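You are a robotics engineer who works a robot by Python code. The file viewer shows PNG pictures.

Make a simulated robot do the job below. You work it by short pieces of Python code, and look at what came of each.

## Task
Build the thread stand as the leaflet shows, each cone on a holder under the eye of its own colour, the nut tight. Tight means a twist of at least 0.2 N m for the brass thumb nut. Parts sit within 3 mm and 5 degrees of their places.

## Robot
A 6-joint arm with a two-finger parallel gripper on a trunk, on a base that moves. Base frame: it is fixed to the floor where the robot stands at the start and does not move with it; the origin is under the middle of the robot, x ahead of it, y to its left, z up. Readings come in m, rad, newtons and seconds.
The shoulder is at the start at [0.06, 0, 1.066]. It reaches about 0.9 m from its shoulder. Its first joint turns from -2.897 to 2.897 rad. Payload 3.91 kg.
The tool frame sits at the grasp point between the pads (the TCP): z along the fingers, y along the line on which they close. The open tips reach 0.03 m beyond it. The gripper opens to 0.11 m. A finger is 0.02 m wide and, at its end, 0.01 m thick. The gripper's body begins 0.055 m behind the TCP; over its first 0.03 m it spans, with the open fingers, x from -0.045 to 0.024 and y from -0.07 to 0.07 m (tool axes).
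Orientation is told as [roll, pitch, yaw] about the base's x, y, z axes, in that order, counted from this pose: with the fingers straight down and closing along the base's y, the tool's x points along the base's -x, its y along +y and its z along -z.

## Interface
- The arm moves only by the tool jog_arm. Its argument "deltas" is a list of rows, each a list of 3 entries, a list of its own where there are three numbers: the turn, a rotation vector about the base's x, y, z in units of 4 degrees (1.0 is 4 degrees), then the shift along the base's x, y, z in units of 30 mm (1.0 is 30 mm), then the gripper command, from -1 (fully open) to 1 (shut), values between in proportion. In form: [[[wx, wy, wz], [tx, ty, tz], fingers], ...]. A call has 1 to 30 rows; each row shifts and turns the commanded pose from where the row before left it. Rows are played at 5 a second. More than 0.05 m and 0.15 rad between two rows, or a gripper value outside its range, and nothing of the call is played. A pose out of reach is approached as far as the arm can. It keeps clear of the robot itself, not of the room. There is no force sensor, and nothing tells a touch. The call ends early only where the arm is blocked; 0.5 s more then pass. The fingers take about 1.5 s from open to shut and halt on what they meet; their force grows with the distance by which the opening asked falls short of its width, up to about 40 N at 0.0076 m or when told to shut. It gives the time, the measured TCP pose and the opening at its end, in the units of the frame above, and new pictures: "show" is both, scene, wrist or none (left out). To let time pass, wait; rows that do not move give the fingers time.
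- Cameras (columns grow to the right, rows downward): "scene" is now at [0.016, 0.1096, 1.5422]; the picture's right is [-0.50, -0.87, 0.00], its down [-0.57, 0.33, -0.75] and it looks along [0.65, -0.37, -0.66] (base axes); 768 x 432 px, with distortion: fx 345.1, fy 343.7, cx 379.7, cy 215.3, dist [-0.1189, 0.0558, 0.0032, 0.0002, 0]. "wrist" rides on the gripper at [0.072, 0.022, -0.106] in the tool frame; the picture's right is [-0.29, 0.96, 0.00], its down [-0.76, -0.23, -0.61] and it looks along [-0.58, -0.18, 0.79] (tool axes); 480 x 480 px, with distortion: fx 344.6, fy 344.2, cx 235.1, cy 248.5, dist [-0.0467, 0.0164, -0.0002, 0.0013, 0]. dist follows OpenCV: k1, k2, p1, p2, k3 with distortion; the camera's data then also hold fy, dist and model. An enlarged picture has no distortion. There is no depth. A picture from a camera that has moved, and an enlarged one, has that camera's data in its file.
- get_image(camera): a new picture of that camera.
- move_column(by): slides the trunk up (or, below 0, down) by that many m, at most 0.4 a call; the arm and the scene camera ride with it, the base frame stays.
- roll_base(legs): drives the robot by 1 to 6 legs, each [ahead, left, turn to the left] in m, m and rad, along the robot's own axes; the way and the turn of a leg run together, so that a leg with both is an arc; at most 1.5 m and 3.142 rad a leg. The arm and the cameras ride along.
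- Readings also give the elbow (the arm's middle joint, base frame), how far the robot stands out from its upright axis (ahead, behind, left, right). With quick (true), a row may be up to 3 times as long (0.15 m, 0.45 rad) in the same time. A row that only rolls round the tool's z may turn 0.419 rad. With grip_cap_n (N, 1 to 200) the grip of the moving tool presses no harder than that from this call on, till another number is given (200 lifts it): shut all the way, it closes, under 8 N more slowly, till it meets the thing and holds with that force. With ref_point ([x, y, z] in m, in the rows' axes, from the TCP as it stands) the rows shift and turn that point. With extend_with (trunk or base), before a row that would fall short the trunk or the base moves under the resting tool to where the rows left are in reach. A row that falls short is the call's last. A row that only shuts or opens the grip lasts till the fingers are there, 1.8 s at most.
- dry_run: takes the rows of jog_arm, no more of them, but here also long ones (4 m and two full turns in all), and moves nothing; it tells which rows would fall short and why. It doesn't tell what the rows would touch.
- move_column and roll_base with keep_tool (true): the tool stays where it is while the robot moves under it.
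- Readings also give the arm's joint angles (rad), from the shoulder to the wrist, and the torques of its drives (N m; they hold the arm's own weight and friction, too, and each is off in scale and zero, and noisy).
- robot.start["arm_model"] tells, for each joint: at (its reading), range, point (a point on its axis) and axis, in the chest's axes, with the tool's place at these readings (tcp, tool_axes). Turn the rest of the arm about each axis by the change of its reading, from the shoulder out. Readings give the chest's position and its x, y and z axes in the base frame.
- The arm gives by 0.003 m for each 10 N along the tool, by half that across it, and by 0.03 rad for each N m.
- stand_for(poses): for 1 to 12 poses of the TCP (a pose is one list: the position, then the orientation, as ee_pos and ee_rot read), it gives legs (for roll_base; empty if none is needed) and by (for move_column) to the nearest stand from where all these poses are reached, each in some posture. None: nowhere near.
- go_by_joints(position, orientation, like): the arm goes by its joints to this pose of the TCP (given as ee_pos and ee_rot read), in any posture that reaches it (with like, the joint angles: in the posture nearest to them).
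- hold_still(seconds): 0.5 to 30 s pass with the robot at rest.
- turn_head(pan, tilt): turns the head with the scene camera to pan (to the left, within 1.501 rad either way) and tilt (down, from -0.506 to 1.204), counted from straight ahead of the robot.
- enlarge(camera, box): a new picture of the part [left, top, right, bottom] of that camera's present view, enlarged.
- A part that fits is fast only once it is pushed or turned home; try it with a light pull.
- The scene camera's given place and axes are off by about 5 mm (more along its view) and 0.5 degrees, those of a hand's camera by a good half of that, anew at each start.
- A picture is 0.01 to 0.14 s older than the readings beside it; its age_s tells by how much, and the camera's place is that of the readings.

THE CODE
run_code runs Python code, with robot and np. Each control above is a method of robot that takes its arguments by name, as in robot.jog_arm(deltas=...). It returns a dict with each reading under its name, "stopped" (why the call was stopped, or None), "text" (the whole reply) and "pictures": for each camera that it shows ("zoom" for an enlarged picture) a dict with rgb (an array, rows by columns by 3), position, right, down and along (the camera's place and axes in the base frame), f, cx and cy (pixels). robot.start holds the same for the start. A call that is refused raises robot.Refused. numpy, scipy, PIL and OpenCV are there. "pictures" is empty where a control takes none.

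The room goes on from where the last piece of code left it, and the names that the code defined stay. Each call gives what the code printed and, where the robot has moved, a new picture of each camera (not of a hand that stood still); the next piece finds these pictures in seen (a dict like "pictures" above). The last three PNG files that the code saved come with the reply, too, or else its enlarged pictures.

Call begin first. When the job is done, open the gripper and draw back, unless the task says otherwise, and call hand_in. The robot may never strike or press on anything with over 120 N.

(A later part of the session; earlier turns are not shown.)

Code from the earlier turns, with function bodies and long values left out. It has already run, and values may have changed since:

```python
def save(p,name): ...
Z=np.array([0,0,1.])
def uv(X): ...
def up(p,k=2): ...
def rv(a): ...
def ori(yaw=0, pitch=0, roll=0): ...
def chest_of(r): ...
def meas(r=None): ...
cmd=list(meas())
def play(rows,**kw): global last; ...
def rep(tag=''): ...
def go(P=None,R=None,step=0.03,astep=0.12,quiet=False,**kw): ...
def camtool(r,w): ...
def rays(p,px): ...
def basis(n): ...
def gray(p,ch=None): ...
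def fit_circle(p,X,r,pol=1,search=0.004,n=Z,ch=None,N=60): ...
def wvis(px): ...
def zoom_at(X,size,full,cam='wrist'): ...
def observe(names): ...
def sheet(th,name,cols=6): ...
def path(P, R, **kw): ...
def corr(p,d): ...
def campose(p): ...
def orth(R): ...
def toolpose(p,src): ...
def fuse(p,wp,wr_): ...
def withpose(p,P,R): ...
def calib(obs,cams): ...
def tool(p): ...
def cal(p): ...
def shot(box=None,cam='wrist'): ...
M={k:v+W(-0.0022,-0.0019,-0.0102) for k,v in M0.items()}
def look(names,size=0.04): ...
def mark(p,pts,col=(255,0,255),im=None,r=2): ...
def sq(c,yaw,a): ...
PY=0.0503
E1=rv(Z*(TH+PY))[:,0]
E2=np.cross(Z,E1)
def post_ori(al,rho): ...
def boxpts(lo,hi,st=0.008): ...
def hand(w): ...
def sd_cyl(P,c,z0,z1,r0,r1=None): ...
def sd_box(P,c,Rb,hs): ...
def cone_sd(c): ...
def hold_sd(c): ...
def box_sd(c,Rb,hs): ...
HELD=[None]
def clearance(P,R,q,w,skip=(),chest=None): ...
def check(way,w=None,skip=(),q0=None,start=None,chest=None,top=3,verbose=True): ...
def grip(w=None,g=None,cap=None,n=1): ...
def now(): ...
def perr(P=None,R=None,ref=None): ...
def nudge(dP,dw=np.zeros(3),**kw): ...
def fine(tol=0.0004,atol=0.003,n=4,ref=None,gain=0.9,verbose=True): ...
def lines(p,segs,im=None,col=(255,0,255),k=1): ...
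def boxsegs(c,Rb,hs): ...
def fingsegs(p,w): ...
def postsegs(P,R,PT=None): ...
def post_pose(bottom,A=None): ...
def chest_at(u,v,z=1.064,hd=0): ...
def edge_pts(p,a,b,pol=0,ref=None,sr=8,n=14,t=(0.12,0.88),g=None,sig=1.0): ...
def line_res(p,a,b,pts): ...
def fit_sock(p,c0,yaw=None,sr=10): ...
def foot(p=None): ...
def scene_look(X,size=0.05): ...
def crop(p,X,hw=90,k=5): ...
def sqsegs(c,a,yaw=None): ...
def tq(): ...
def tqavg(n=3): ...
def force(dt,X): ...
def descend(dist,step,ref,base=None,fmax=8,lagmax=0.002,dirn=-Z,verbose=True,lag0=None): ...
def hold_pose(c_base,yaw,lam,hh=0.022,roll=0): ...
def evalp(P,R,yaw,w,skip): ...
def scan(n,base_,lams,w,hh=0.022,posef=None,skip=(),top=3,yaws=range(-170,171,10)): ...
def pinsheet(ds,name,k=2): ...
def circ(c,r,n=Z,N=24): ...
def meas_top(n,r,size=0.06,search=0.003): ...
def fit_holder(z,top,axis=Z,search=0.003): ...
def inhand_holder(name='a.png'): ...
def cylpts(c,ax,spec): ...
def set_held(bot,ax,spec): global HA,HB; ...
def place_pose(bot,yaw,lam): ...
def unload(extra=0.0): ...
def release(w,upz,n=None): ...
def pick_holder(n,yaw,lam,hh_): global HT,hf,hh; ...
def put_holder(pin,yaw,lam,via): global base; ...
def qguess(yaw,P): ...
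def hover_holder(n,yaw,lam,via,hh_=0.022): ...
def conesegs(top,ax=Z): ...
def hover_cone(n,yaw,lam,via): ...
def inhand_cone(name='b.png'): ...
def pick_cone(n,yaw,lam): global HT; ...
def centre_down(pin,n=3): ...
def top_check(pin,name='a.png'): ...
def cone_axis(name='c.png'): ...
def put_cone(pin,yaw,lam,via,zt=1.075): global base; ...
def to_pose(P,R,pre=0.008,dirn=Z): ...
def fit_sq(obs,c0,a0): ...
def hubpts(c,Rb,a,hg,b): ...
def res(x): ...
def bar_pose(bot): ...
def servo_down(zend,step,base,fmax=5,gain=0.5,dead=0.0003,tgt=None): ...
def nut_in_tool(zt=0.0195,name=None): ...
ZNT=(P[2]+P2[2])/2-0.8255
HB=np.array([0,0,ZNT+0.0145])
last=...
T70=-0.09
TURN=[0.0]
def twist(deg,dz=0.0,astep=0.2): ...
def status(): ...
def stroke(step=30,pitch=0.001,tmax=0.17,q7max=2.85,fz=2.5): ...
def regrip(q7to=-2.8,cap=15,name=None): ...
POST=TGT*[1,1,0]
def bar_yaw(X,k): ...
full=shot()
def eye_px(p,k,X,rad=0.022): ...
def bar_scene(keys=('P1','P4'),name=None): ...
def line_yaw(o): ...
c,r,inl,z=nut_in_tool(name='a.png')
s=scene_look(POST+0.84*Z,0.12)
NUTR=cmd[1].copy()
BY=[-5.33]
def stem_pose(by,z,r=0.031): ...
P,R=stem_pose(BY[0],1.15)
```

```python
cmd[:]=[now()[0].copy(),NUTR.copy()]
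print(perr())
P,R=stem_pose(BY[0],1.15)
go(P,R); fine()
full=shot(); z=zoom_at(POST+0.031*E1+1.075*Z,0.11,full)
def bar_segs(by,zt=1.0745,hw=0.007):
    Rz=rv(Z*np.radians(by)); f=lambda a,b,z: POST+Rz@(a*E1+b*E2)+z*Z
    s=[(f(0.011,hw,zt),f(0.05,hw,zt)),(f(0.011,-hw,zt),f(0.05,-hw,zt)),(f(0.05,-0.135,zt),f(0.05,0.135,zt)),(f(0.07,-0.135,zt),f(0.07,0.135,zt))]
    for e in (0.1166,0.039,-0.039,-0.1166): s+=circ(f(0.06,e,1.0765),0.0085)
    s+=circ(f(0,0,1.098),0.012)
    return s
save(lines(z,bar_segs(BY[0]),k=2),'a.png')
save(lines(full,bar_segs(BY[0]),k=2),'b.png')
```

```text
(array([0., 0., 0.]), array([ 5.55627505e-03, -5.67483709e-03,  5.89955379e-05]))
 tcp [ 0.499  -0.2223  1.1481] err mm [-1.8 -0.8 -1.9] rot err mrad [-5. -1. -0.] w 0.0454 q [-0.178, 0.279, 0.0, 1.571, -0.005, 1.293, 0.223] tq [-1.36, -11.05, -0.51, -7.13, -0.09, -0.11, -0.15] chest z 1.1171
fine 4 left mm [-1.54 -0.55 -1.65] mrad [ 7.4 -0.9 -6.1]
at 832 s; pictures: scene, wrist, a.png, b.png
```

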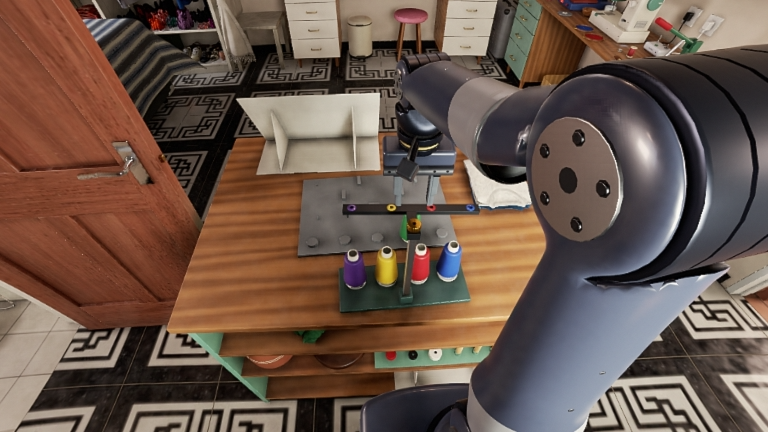

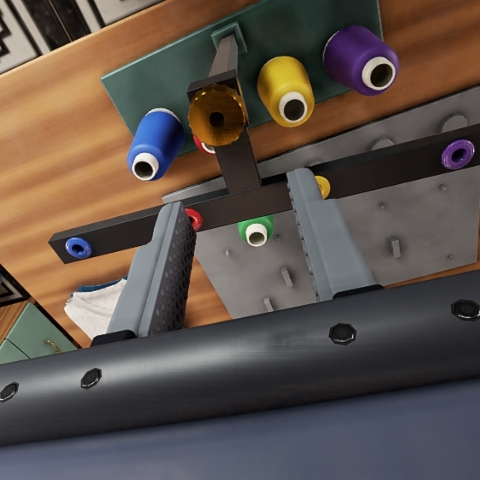

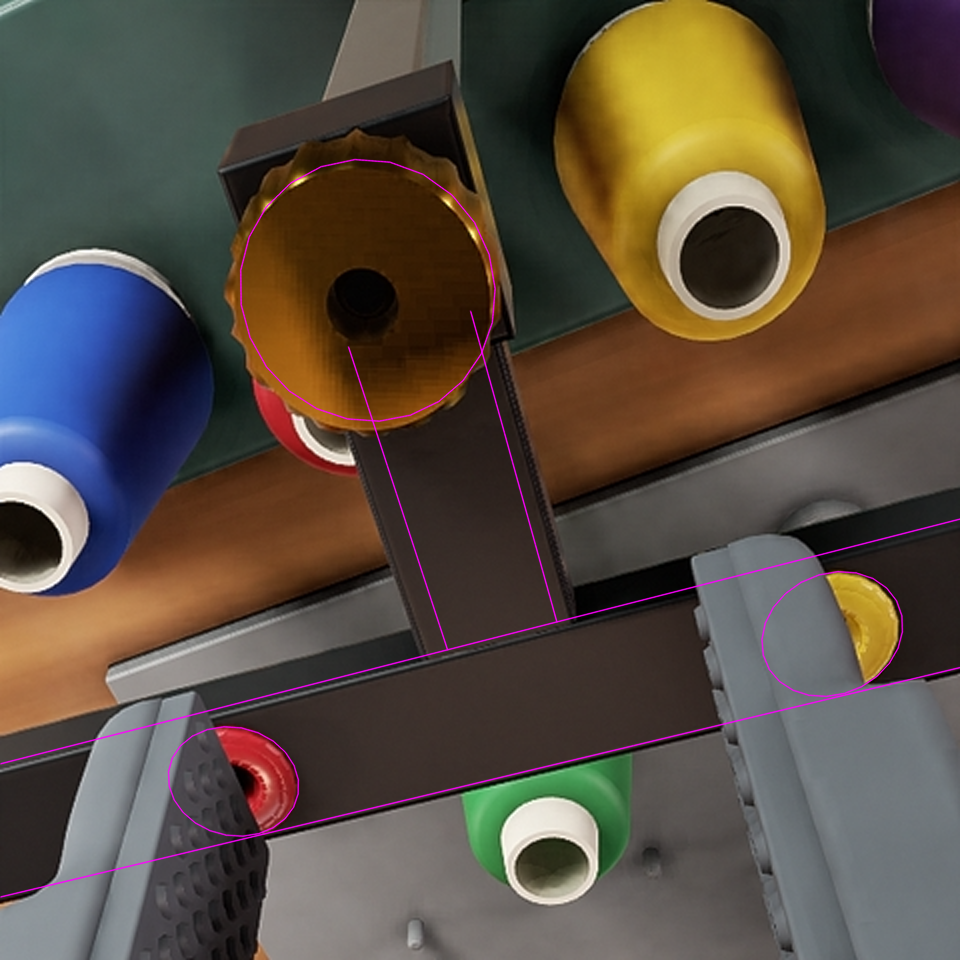

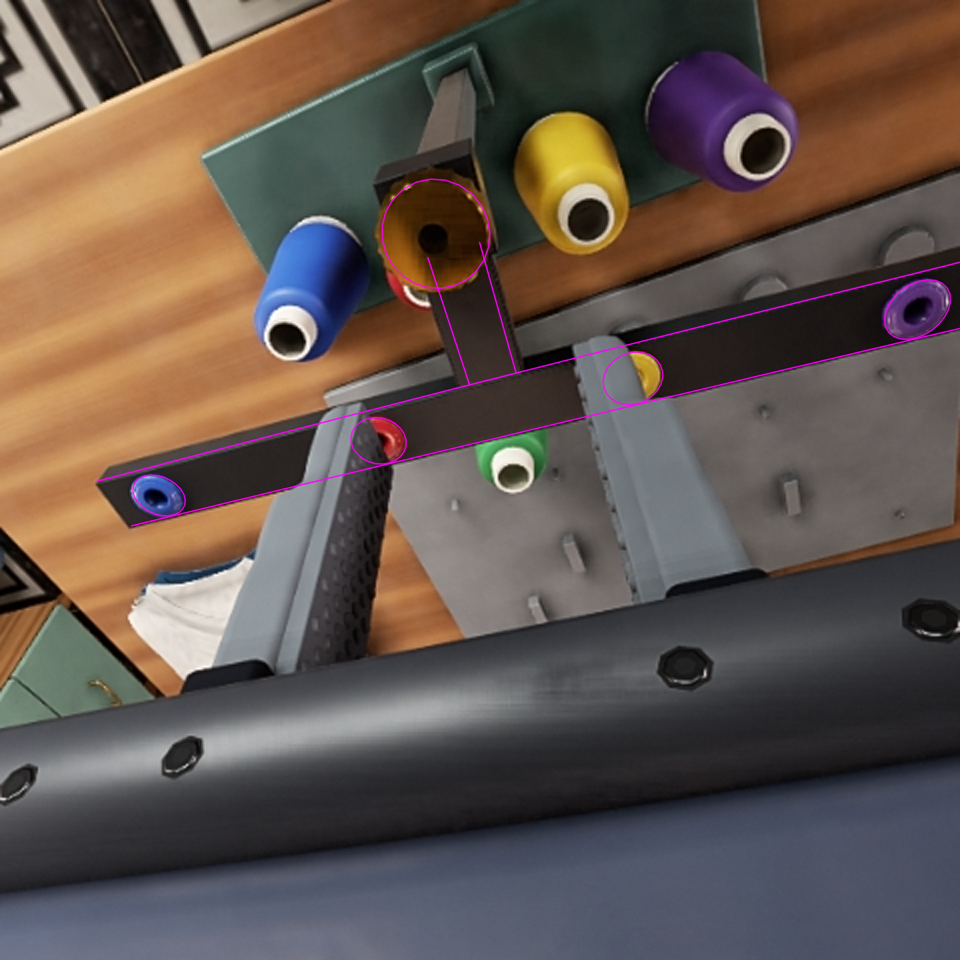

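```python
grip(0.036,n=2)
P,R=stem_pose(BY[0],1.090)
print(check([(P,R)]))
go(P+0.02*Z,R,step=0.015,quiet=True); go(P,R,step=0.008)
for i in range(4):
    e,w=perr(); print((np.array([e@E1,e@E2,e[2]])*1e3).round(2),(uv(w)*1e3).round(1))
    if abs(e@E2)<0.0004 and abs(w[2])<0.006: break
    nudge(0.6*(e@E2)*E2,0.6*w[2]*Z if abs(w[2])>0.006 else np.zeros(3))
full=shot(); Pn,Rn=full['tool']
z=zoom_at(POST+0.031*E1+1.075*Z,0.07,full)
save(lines(z,bar_segs(BY[0],hw=0.009),k=2),'a.png')
```

```text
[ 0.501 -0.222  1.09 ] q [-0.17  0.35  1.67  0.    1.12  0.22] ikerr 0.0000 lim 0.77 dq 0.06 sing 1.12 [('fing/gstem', 3), ('fing/gbar', 4), ('fing/post', 17)]
0.0026766267544588683
 tcp [ 0.5022 -0.2219  1.089 ] err mm [ 1.4 -0.4 -1. ] rot err mrad [-4. -4.  7.] w 0.0366 q [-0.178, 0.351, 0.0, 1.674, -0.005, 1.112, 0.215] tq [-1.63, -12.0, -0.05, -6.38, -0.06, -0.17, -0.12] chest z 1.1171
[-0.4  -0.07  0.74] [ 3.9  5.4 -7.4]
[-0.53 -0.04  0.19] [4.7 4.7 2.8]
at 836 s; pictures: scene, wrist, a.png
```

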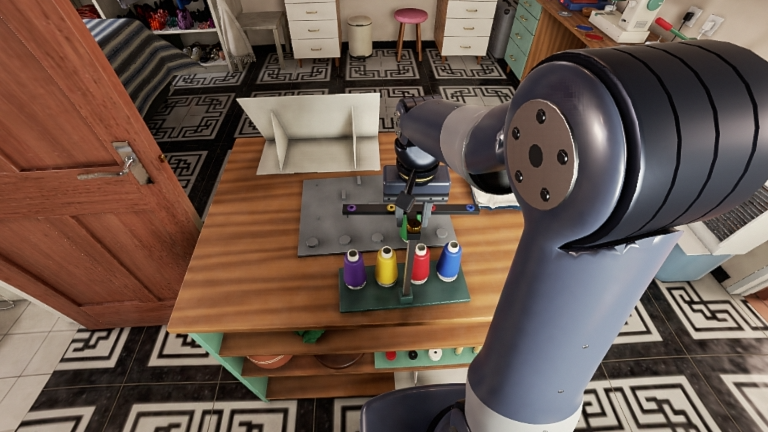

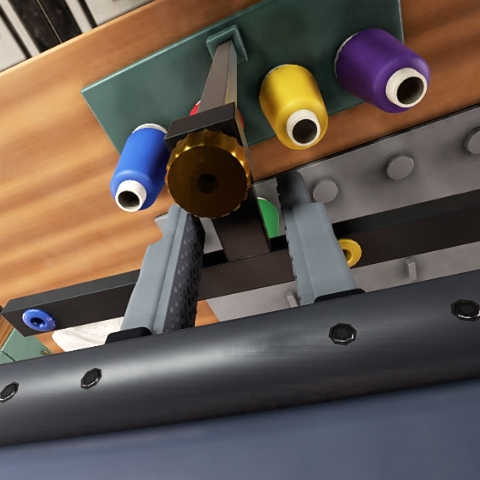

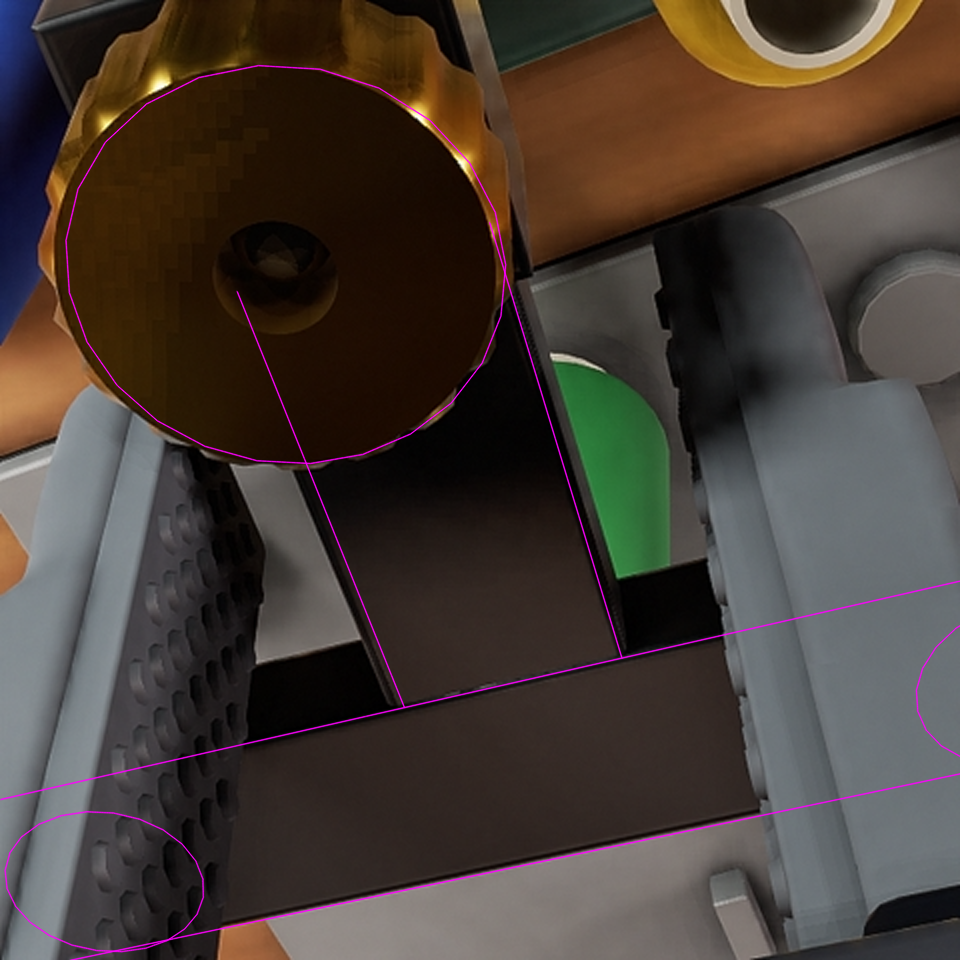

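```python
base2=tqavg(3)
print(grip(g=1,cap=6),grip(g=1,cap=35))
def st2():
    t=tqavg(2); P,R=now(); F=force(t-base2,P+R@np.array([0,0,0.02])); e,w=perr()
    print('F',np.array([F@E1,F@E2,F[2]]).round(1),'t7 %.2f'%(t[5]-T70),'err',(np.array([e@E1,e@E2,e[2]])*1e3).round(1),'yawerr %.2f'%np.degrees(w[2]),'w',last['width'])
st2(); bar_scene()
CY=[BY[0]]
def bar_turn(d):
    Rz=rv(Z*np.radians(d)); CY[0]+=d
    go(POST+Rz@(cmd[0]-POST),Rz@cmd[1],astep=np.radians(0.8),quiet=True)
for i in range(2):
    bar_turn(1.5); print('cmd yaw',CY[0]); st2(); bar_scene()
s=scene_look(POST+0.84*Z,0.12); save(up(s,2),'c.png')
```

```text
0.0195 0.0189
F [-1.3  0.3 -0.2] t7 0.02 err [-1.  -0.2  0.1] yawerr -0.13 w 0.0189
    P1 [ 6.6 -5.3] area 793.0 yaw -3.66;    P4 [-14.   -3.9] area 891.0 yaw -6.32;  line yaw -5.06 len 0.2327
cmd yaw -3.83
F [-1.2 -0.6 -2.3] t7 -0.29 err [-1.2  0.2  0.1] yawerr 0.40 w 0.0189
    P1 [ 4.7 -3.9] area 807.0 yaw -2.63;    P4 [-12.2  -2.9] area 902.0 yaw -5.41;  line yaw -4.15 len 0.2328
cmd yaw -2.33
F [-1.5 -0.5 -2.6] t7 -0.35 err [-0.9  0.4  0. ] yawerr 0.45 w 0.0189
    P1 [ 2.7 -2.6] area 820.0 yaw -1.58;    P4 [-9.8 -2.1] area 888.0 yaw -4.29;  line yaw -3.07 len 0.2330
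at 842 s; pictures: scene, wrist, c.png
```

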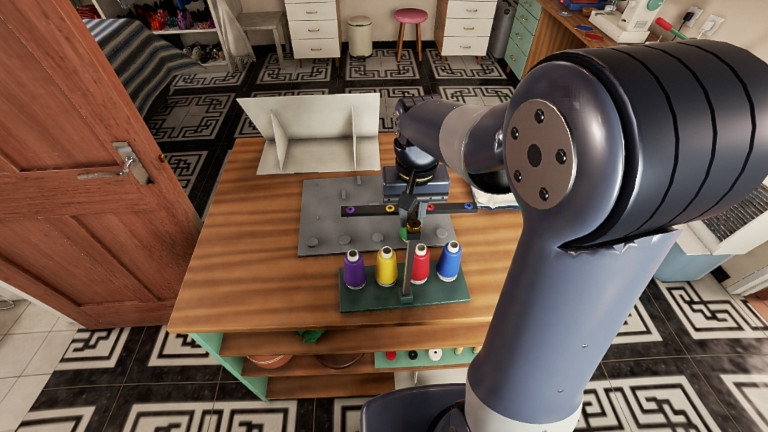

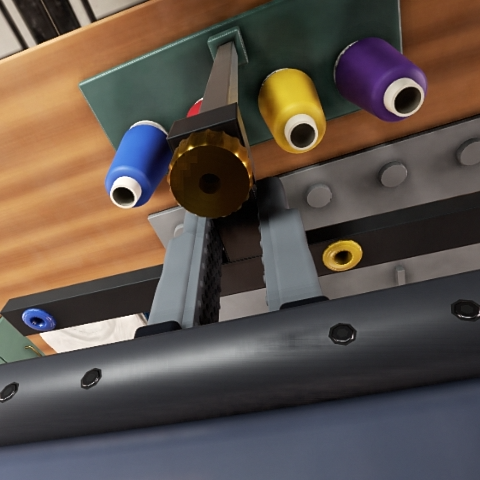

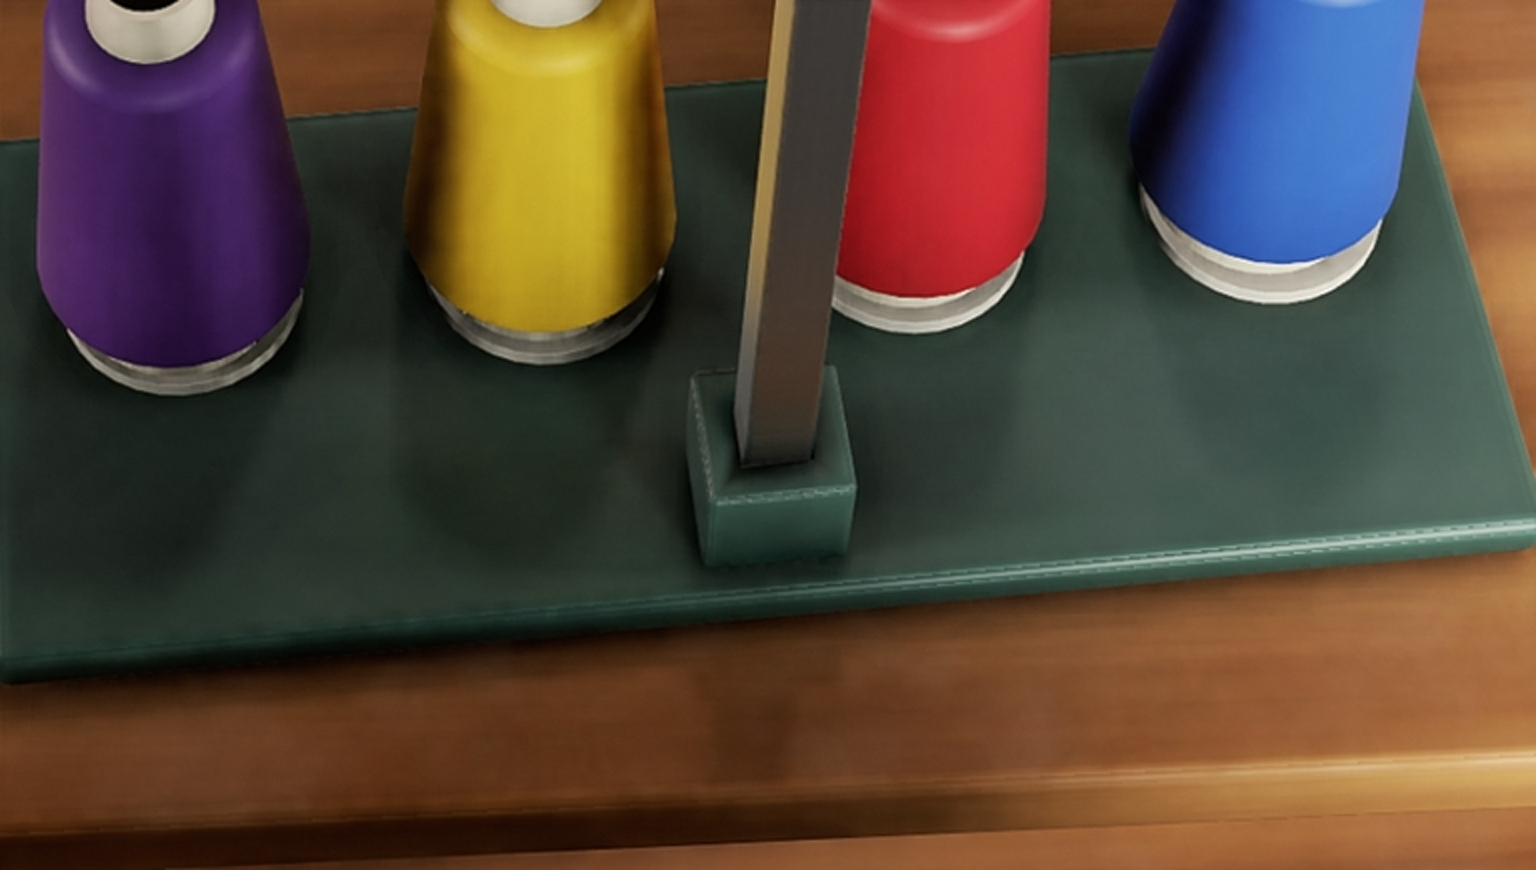

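```python
for i in range(5):
    bar_turn(1.2); print('cmd yaw',CY[0]); st2(); o=bar_scene()
    if line_yaw(o)>1.3 or tq()[5]-T70<-0.6: break
s=scene_look(POST+0.84*Z,0.12); save(up(s,2),'c.png')
```

```text
cmd yaw -1.1300000000000001
F [-0.2 -2.9 -2.9] t7 -0.26 err [-0.2  0.8  0. ] yawerr 0.52 w 0.0189
    P1 [ 0.2 -1.3] area 816.0 yaw -0.34;    P4 [-7.5 -0.8] area 898.0 yaw -3.14;  line yaw -1.90 len 0.2328
cmd yaw 0.06999999999999984
F [-2.1 -3.4 -2.9] t7 -0.25 err [-0.8  0.4  0.1] yawerr 0.57 w 0.0189
    P1 [-2.   0.1] area 811.0 yaw 0.81;    P4 [-5.2  0.3] area 867.0 yaw -2.00;  line yaw -0.78 len 0.2330
cmd yaw 1.2699999999999998
F [-1.5 -0.9 -5.4] t7 -0.26 err [-1.5  0.4 -0.2] yawerr 0.44 w 0.0189
    P1 [-4.5  1.4] area 838.0 yaw 2.06;    P4 [-2.2  1.7] area 878.0 yaw -0.52;  line yaw 0.57 len 0.2329
cmd yaw 2.4699999999999998
F [-2.2 -2.6 -5.3] t7 -0.24 err [-0.9  0.4 -0. ] yawerr 0.38 w 0.0189
    P1 [-7.   2.7] area 825.0 yaw 3.28;    P4 [0.3 3.1] area 882.0 yaw 0.74;  line yaw 1.79 len 0.2329
at 846 s; pictures: scene, wrist, c.png
```

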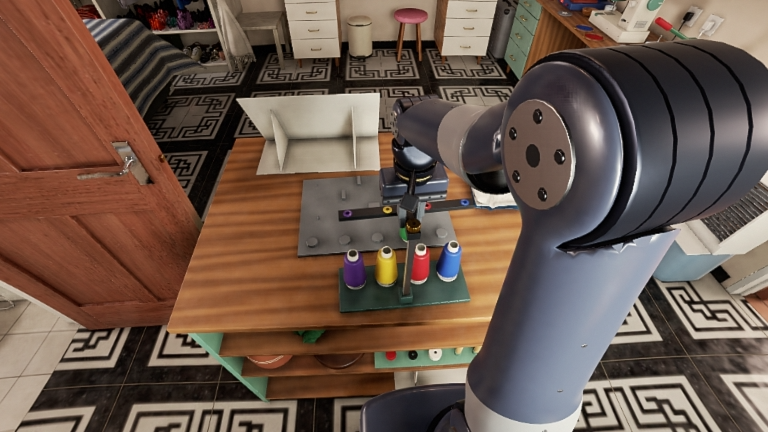

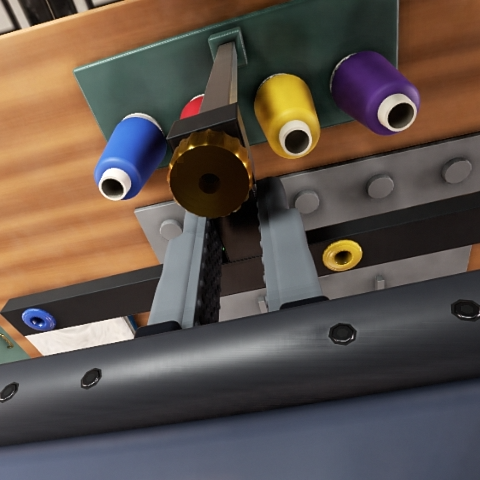

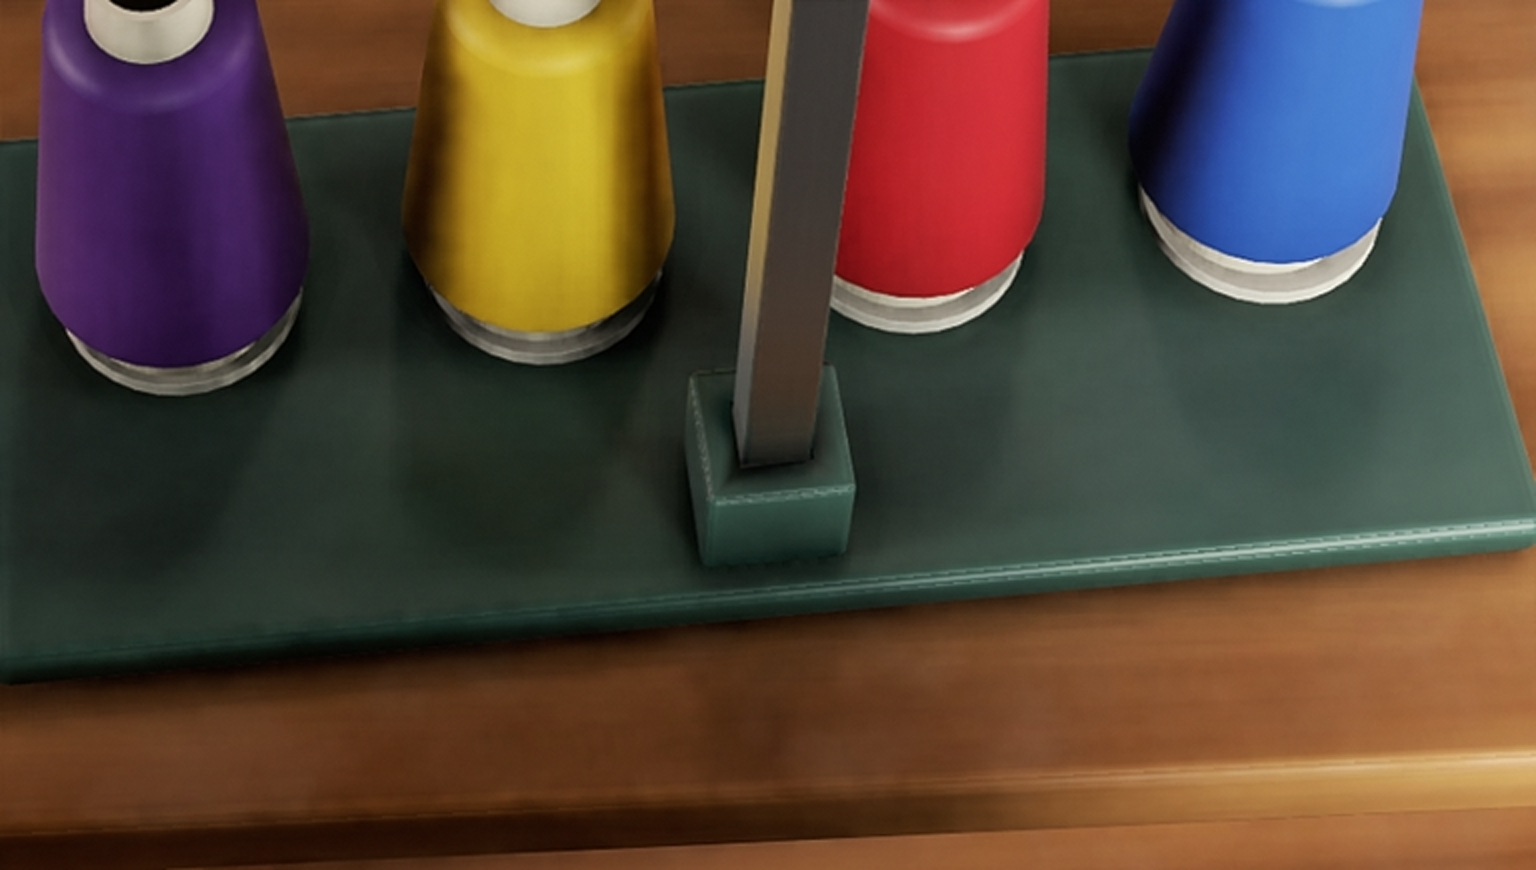

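```python
bar_turn(-0.5)
grip(0.036,n=2)
go(cmd[0]+0.06*Z,step=0.012,quiet=True)
bar_scene()
Pn=POST+1.15*Z
print(check([(Pn,cmd[1]),(POST+1.1177*Z,cmd[1])]))
go(Pn,quiet=True); go(POST+1.13*Z,step=0.01,quiet=True)
P,R=now(); c,r_,inl,z=nut_in_tool(P[2]-1.0985); print('nut in tool',(c*1e3).round(2),r_,inl)
if inl>0.6 and np.linalg.norm(c[:2])<0.004:
    nudge(R@np.r_[c[:2],0]*0.6)
    go(POST+1.1177*Z,step=0.006,quiet=True)
    print(ZNT)
    for i in range(4):
        P,R=now(); c,r_,inl,z=nut_in_tool(P[2]-1.0982); print('nut in tool',(c*1e3).round(2),round(r_*1e3,2),inl,P[2])
        if np.linalg.norm(c[:2])<0.0005 or i==3: break
        nudge(R@np.r_[c[:2],0]*0.6)
save(up(z),'a.png')
```

```text
P1 [-7.5  2.5] area 827.0 yaw 3.46;    P4 [0.3 3.1] area 874.0 yaw 0.73;  line yaw 1.92 len 0.2328
[ 0.47 -0.22  1.15] q [-0.19  0.2   1.66  0.    1.28  0.11] ikerr 0.0000 lim 0.72 dq 0.05 sing 1.28 [('fing/post', 24), ('fing/gstem', 37), ('fing/gbar', 46)]
[ 0.47  -0.22   1.118] q [-0.19  0.24  1.72  0.    1.18  0.11] ikerr 0.0000 lim 0.78 dq 0.05 sing 1.18 [('fing/gstem', 7), ('fing/post', 10), ('fing/gbar', 39)]
0.00653628484821537
nut in tool [ 1.08  0.94 31.79] 0.0033741421877385874 0.8166666666666667
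0.019905411874198475
nut in tool [ 0.33 -0.21 19.64] 3.39 0.8 1.1178402892634087
at 852 s; pictures: scene, wrist, a.png
```

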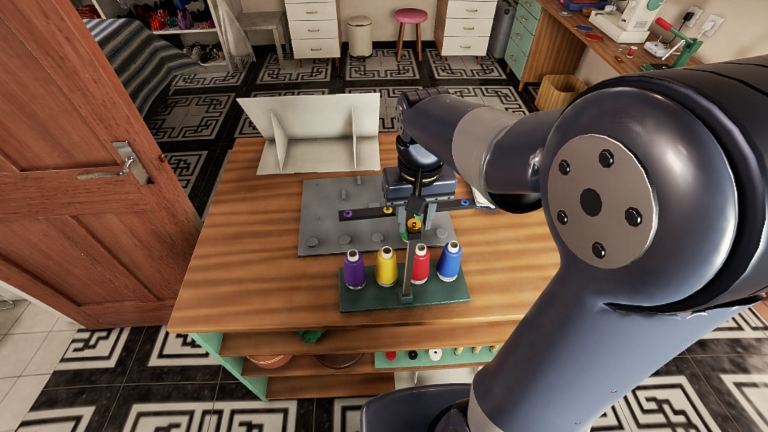

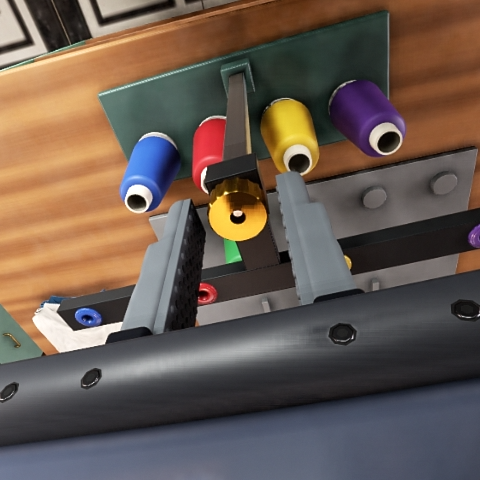

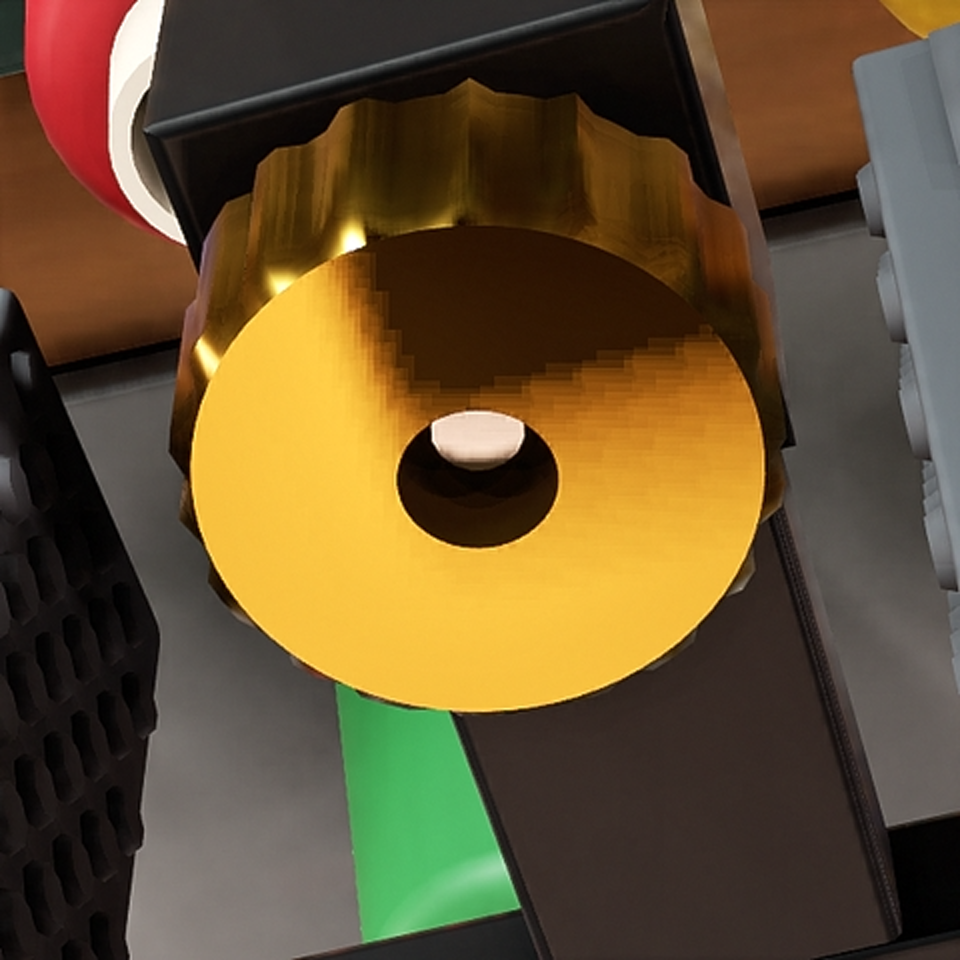

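```python
t0=tqavg(4)[5]; print('t7 zero now',t0-T70)
print(grip(g=1,cap=6),grip(g=1,cap=35))
status(); bar_scene()
LOG=[]
for i in range(6):
    twist(10)
    X,F,t1=status(); t=tqavg(3)[5]-T70; print('   avg t7 %.3f'%t)
    o=bar_scene(); LOG.append((TURN[0],t1,t))
    if t>0.36: break
    if 'P1' in o and 'P4' in o and line_yaw(o)<-1.5: break
c,r,inl,z=nut_in_tool(name='a.png'); print(c*1e3,r,inl)
s=scene_look(POST+0.84*Z,0.12); save(up(s,2),'c.png')
```

```text
t7 zero now -0.007500000000000007
0.0241 0.0235
turn 1522 q7 0.11 z 1.0838 off [0.7 0.2] lag 0.5 rot [-1. -2.  0.] F [ 1.6  0.2 -1.5] t7 0.01 w 0.0235
    P1 [-7.7  2.3] area 821.0 yaw 3.49;    P4 [-0.3  2.8] area 868.0 yaw 0.46;  line yaw 1.82 len 0.2328
turn 1532 q7 0.28 z 1.0841 off [ 0.9 -0. ] lag 0.8 rot [-1. -2.  2.] F [ 1.6 -0.4 -1.2] t7 0.36 w 0.0235
   avg t7 0.200
    P1 [-6.4  2.2] area 842.0 yaw 2.96;    P4 [-1.1  2.7] area 883.0 yaw 0.12;  line yaw 1.32 len 0.2328
turn 1542 q7 0.45 z 1.0839 off [ 0.5 -0. ] lag 0.6 rot [-4. -2. 12.] F [ 2.  -3.  -0.4] t7 0.30 w 0.0235
   avg t7 0.230
    P1 [-5.5  1.8] area 854.0 yaw 2.54;    P4 [-2.   2.1] area 870.0 yaw -0.36;  line yaw 0.87 len 0.2330
turn 1552 q7 0.63 z 1.0834 off [ 0.7 -0. ] lag 0.1 rot [-7. -0.  8.] F [ 2.3 -2.7 -1.9] t7 0.34 w 0.0235
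   avg t7 0.247
    P1 [-4.2  1. ] area 815.0 yaw 1.83;    P4 [-3.2  1.4] area 899.0 yaw -0.98;  line yaw 0.24 len 0.2327
turn 1562 q7 0.80 z 1.0838 off [ 0.5 -0.6] lag 0.5 rot [-8.  1. 17.] F [ 1.9 -3.  -1.3] t7 0.40 w 0.0235
   avg t7 0.277
    P1 [-3.   0.6] area 824.0 yaw 1.30;    P4 [-4.3  0.9] area 901.0 yaw -1.53;  line yaw -0.31 len 0.2329
turn 1572 q7 0.97 z 1.0836 off [ 0.  -0.6] lag 0.3 rot [-8.  3. 16.] F [ 2.  -3.6 -1.1] t7 0.39 w 0.0235
   avg t7 0.290
    P1 [-2. -0.] area 819.0 yaw 0.77;    P4 [-5.6  0.3] area 880.0 yaw -2.15;  line yaw -0.88 len 0.2329
turn 1582 q7 1.14 z 1.0834 off [-0.2 -0.4] lag 0.1 rot [-7.  5. 20.] F [ 1.6 -3.4 -1.6] t7 0.40 w 0.0235
   avg t7 0.290
    P1 [-0.9 -0.9] area 813.0 yaw 0.19;    P4 [-6.6 -0.3] area 885.0 yaw -2.70;  line yaw -1.41 len 0.2327
[ 0.35355636 -0.04208319 19.5       ] 0.003390743994007453 1.0
at 862 s; pictures: scene, wrist, a.png, c.png
```

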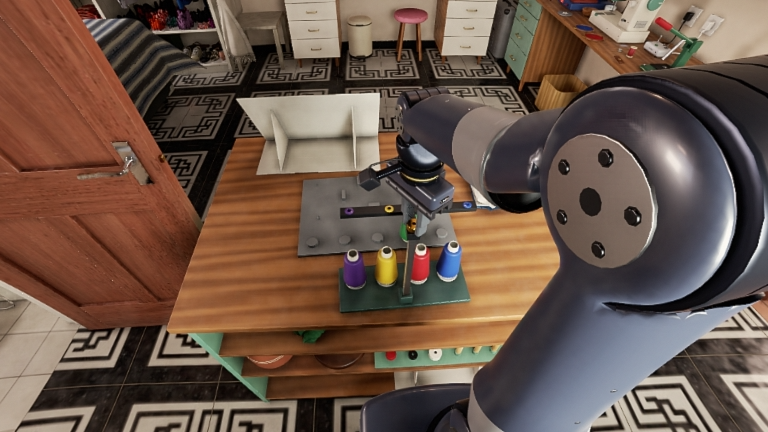

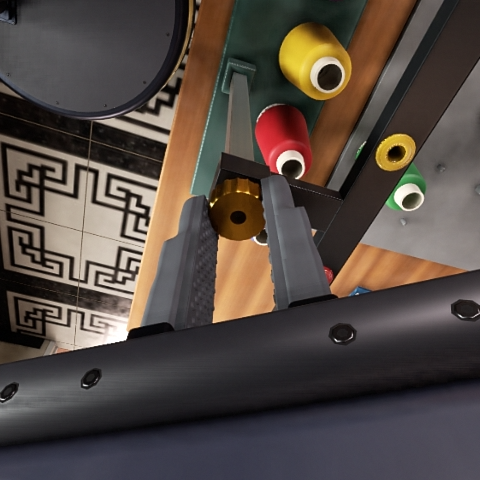

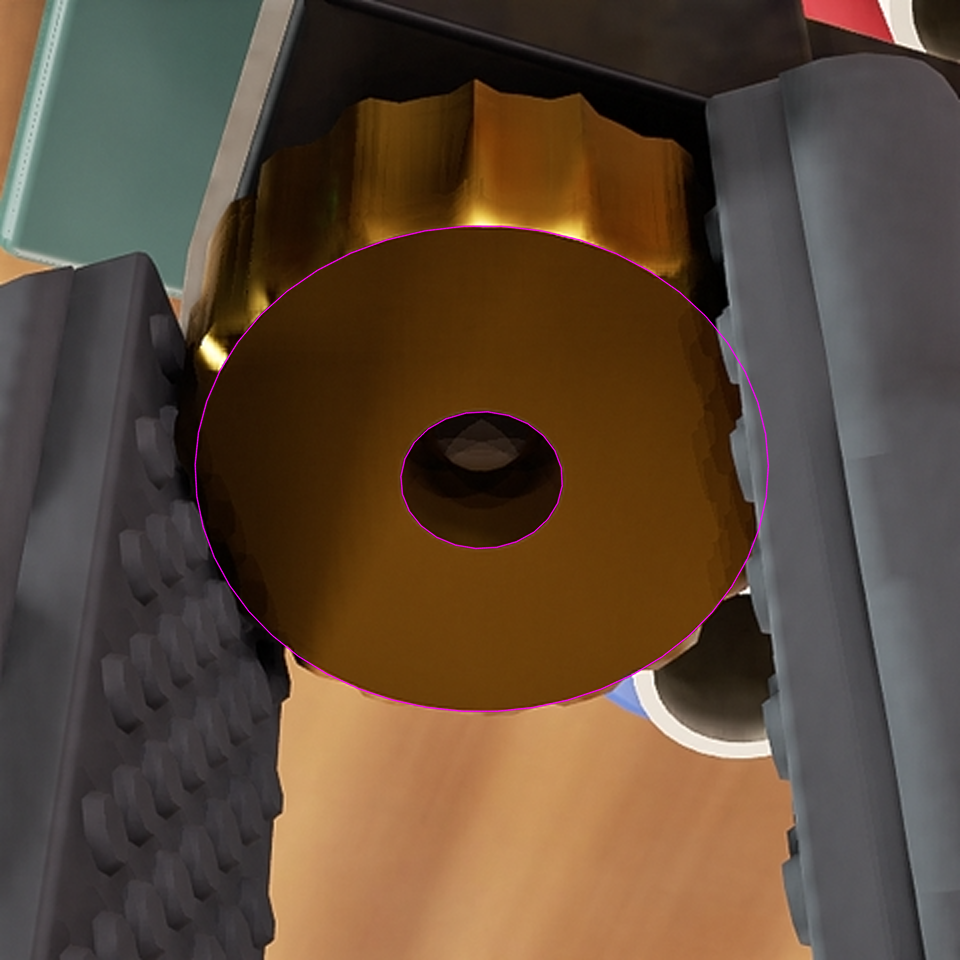

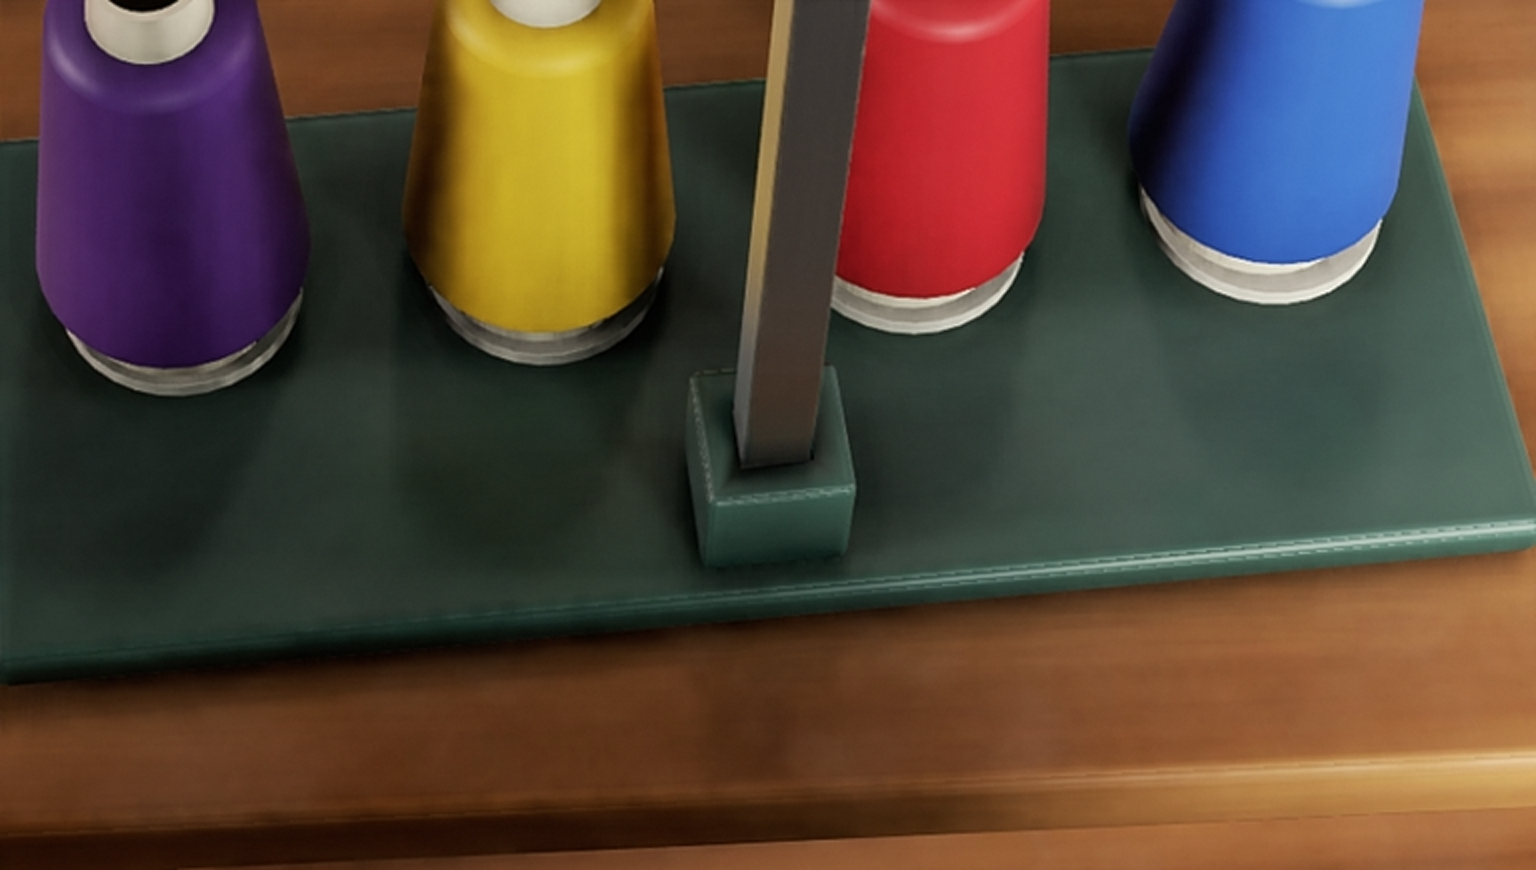

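```python
twist(-0.8)
release(0.036,0.035)
o=bar_scene(); BY[0]=line_yaw(o)
P,R=stem_pose(BY[0],1.15)
print(check([(P,R),(stem_pose(BY[0],1.09))]))
go(P,R,quiet=True)
P,R=stem_pose(BY[0],1.090)
go(P+0.025*Z,R,step=0.015,quiet=True)
e,w=perr(); print((np.array([e@E1,e@E2,e[2]])*1e3).round(2),(uv(w)*1e3).round(1))
nudge(0.7*(e-e[2]*Z))
go(P,R,step=0.008)
for i in range(4):
    e,w=perr(); print((np.array([e@E1,e@E2,e[2]])*1e3).round(2),(uv(w)*1e3).round(1))
    if abs(e@E2)<0.0004 and abs(w[2])<0.008: break
    nudge(0.6*(e@E2)*E2,0.6*w[2]*Z if abs(w[2])>0.008 else np.zeros(3))
full=shot()
z=zoom_at(POST+0.031*E1+1.075*Z,0.07,full)
save(lines(z,bar_segs(BY[0],hw=0.009),k=2),'a.png')
```

```text
P1 [-0.7 -0.9] area 816.0 yaw 0.09;    P4 [-6.3 -0.4] area 912.0 yaw -2.60;  line yaw -1.39 len 0.2328
[ 0.501 -0.219  1.15 ] q [-0.18  0.28  1.57  0.    1.29  0.15] ikerr 0.0000 lim 0.71 dq 0.12 sing 1.29 [('fing/post', 24), ('fing/gstem', 37), ('fing/gbar', 41)]
[ 0.501 -0.219  1.09 ] q [-0.18  0.35  1.67  0.    1.12  0.15] ikerr 0.0000 lim 0.77 dq 0.06 sing 1.12 [('fing/gstem', 5), ('fing/gbar', 7), ('fing/post', 17)]
0.0054850490033681205
[-0.08 -0.07 -0.79] [4.4 0.5 5.4]
 tcp [ 0.5008 -0.2175  1.0902] err mm [0.  1.9 0.2] rot err mrad [-7. -0. -6.] w 0.0363 q [-0.185, 0.353, 0.0, 1.665, -0.005, 1.124, 0.168] tq [-2.28, -12.1, -0.12, -6.19, -0.12, -0.06, -0.06] chest z 1.1171
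[-0.61 -0.98 -1.05] [5.4 0.1 6. ]
[-0.48 -1.05 -1.25] [5.4 0.2 5.9]
[ 0.35  0.81 -0.96] [5.2 0.1 6.4]
[-0.02  0.01 -1.94] [4.8 0.  6.5]
at 871 s; pictures: scene, wrist, a.png
```

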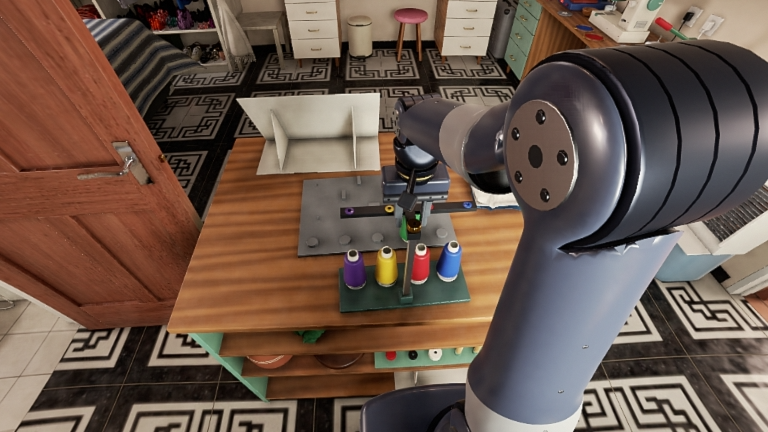

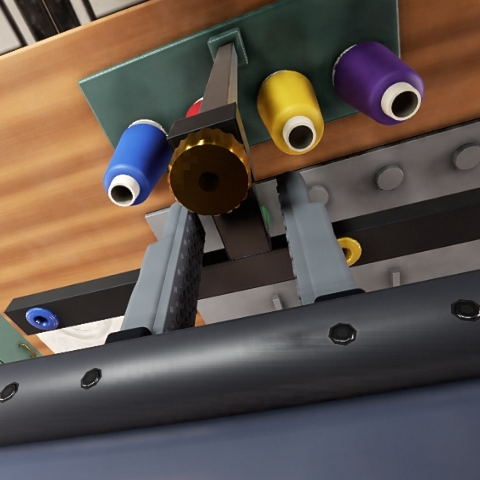

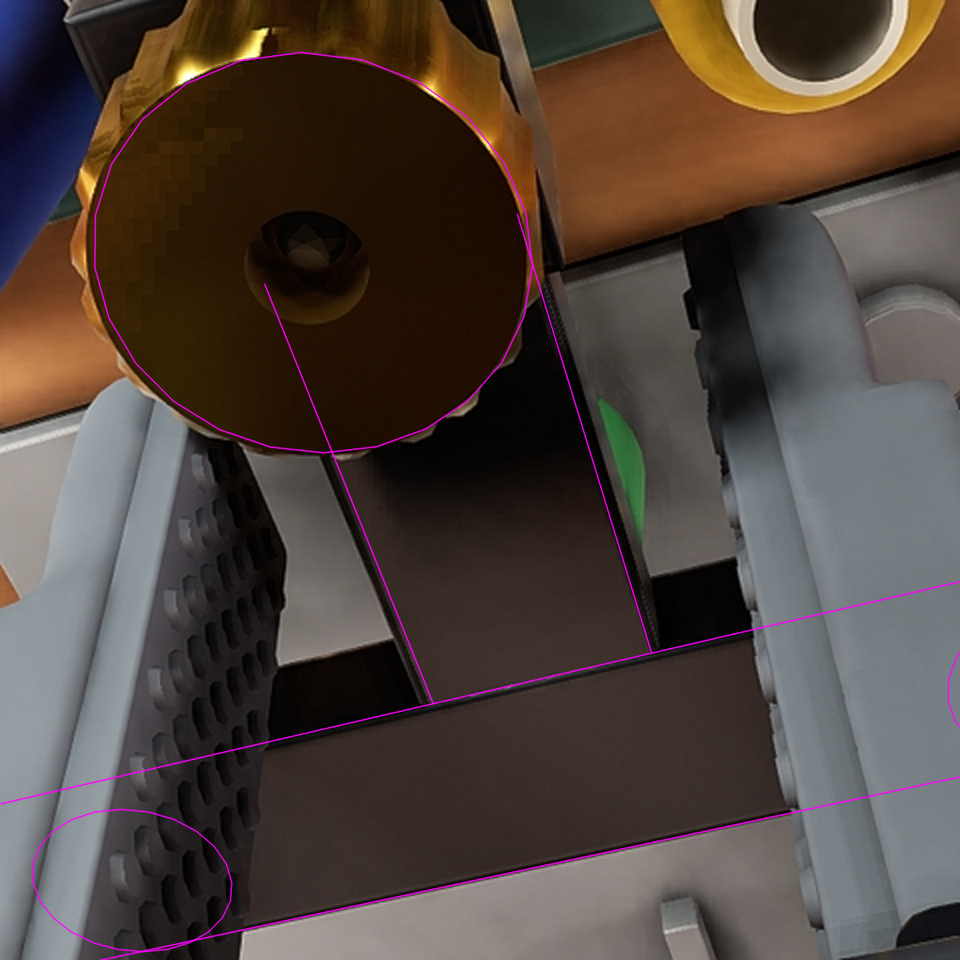

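```python
def plate_scene():
    s=scene_look(POST+0.06*E1+0.93*Z,0.33); out={}
    for k in ('P1','P4'):
        top=M[k]*[1,1,0]+0.9342*Z; f=fit_circle(s,top,0.0094,search=0.005); out[k]=f['C']
    d=out['P1']-out['P4']; y=np.degrees(np.arctan2(-d@E1,d@E2)); m=(out['P1']+out['P4'])/2-(M['P1']+M['P4'])/2
    print('    plate yaw %.2f'%y,'mid',(np.array([m@E1,m@E2])*1e3).round(1)); return y
y0=plate_scene()
base2=tqavg(3)
print(grip(g=1,cap=6),grip(g=1,cap=40))
st2(); bar_scene(); CY[0]=BY[0]
for i in range(7):
    bar_turn(1.0); print('cmd yaw %.2f'%CY[0]); st2(); o=bar_scene(); y=plate_scene()
    if line_yaw(o)>2.6 or tq()[5]-T70<-0.7 or abs(y-y0)>0.5: break
```

```text
plate yaw 0.41 mid [0.2 1.7]
0.0197 0.0188
F [-1.5 -1.2  0.5] t7 0.01 err [-0.6 -0.1 -1.1] yawerr 0.36 w 0.0188
    P1 [-0.6 -0.8] area 808.0 yaw 0.06;    P4 [-6.4 -0.4] area 880.0 yaw -2.61;  line yaw -1.43 len 0.2328
cmd yaw -0.39
F [ 0.8 -0.9  1.4] t7 -0.34 err [ 0.7  0.3 -1.6] yawerr 0.69 w 0.0188
    P1 [-1.6 -0.3] area 826.0 yaw 0.58;    P4 [-5.7  0. ] area 892.0 yaw -2.26;  line yaw -1.01 len 0.2329
    plate yaw 0.41 mid [0.2 1.6]
cmd yaw 0.61
F [-0.8 -0.3 -1.9] t7 -0.35 err [-0.3  0.2 -1.7] yawerr 0.87 w 0.0188
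    P1 [-3.2  0.5] area 822.0 yaw 1.35;    P4 [-4.1  0.9] area 879.0 yaw -1.45;  line yaw -0.24 len 0.2328
    plate yaw 0.41 mid [0.2 1.7]
cmd yaw 1.61
F [ 0.5 -0.7  1.4] t7 -0.42 err [-0.2  0.3 -1.7] yawerr 0.71 w 0.0188
    P1 [-5.3  1.6] area 844.0 yaw 2.40;    P4 [-2.  2.] area 888.0 yaw -0.38;  line yaw 0.81 len 0.2329
    plate yaw 0.41 mid [0.2 1.7]
cmd yaw 2.61
F [-0.3 -1.7 -2. ] t7 -0.29 err [-0.3  0.5 -1.5] yawerr 0.51 w 0.0188
    P1 [-7.5  2.6] area 807.0 yaw 3.45;    P4 [0.2 3.2] area 880.0 yaw 0.72;  line yaw 1.88 len 0.2328
    plate yaw 0.41 mid [0.3 1.6]
cmd yaw 3.61
F [ 0.7 -1.4  1. ] t7 -0.36 err [-0.8  0.2 -1.7] yawerr 0.68 w 0.0188
    P1 [-9.3  3.6] area 816.0 yaw 4.34;    P4 [1.7 4.1] area 857.0 yaw 1.50;  line yaw 2.69 len 0.2329
    plate yaw 0.41 mid [0.2 1.7]
at 878 s; pictures: scene, wrist, 2033_zoom.png, 2040_zoom.png, 2043_zoom.png
```

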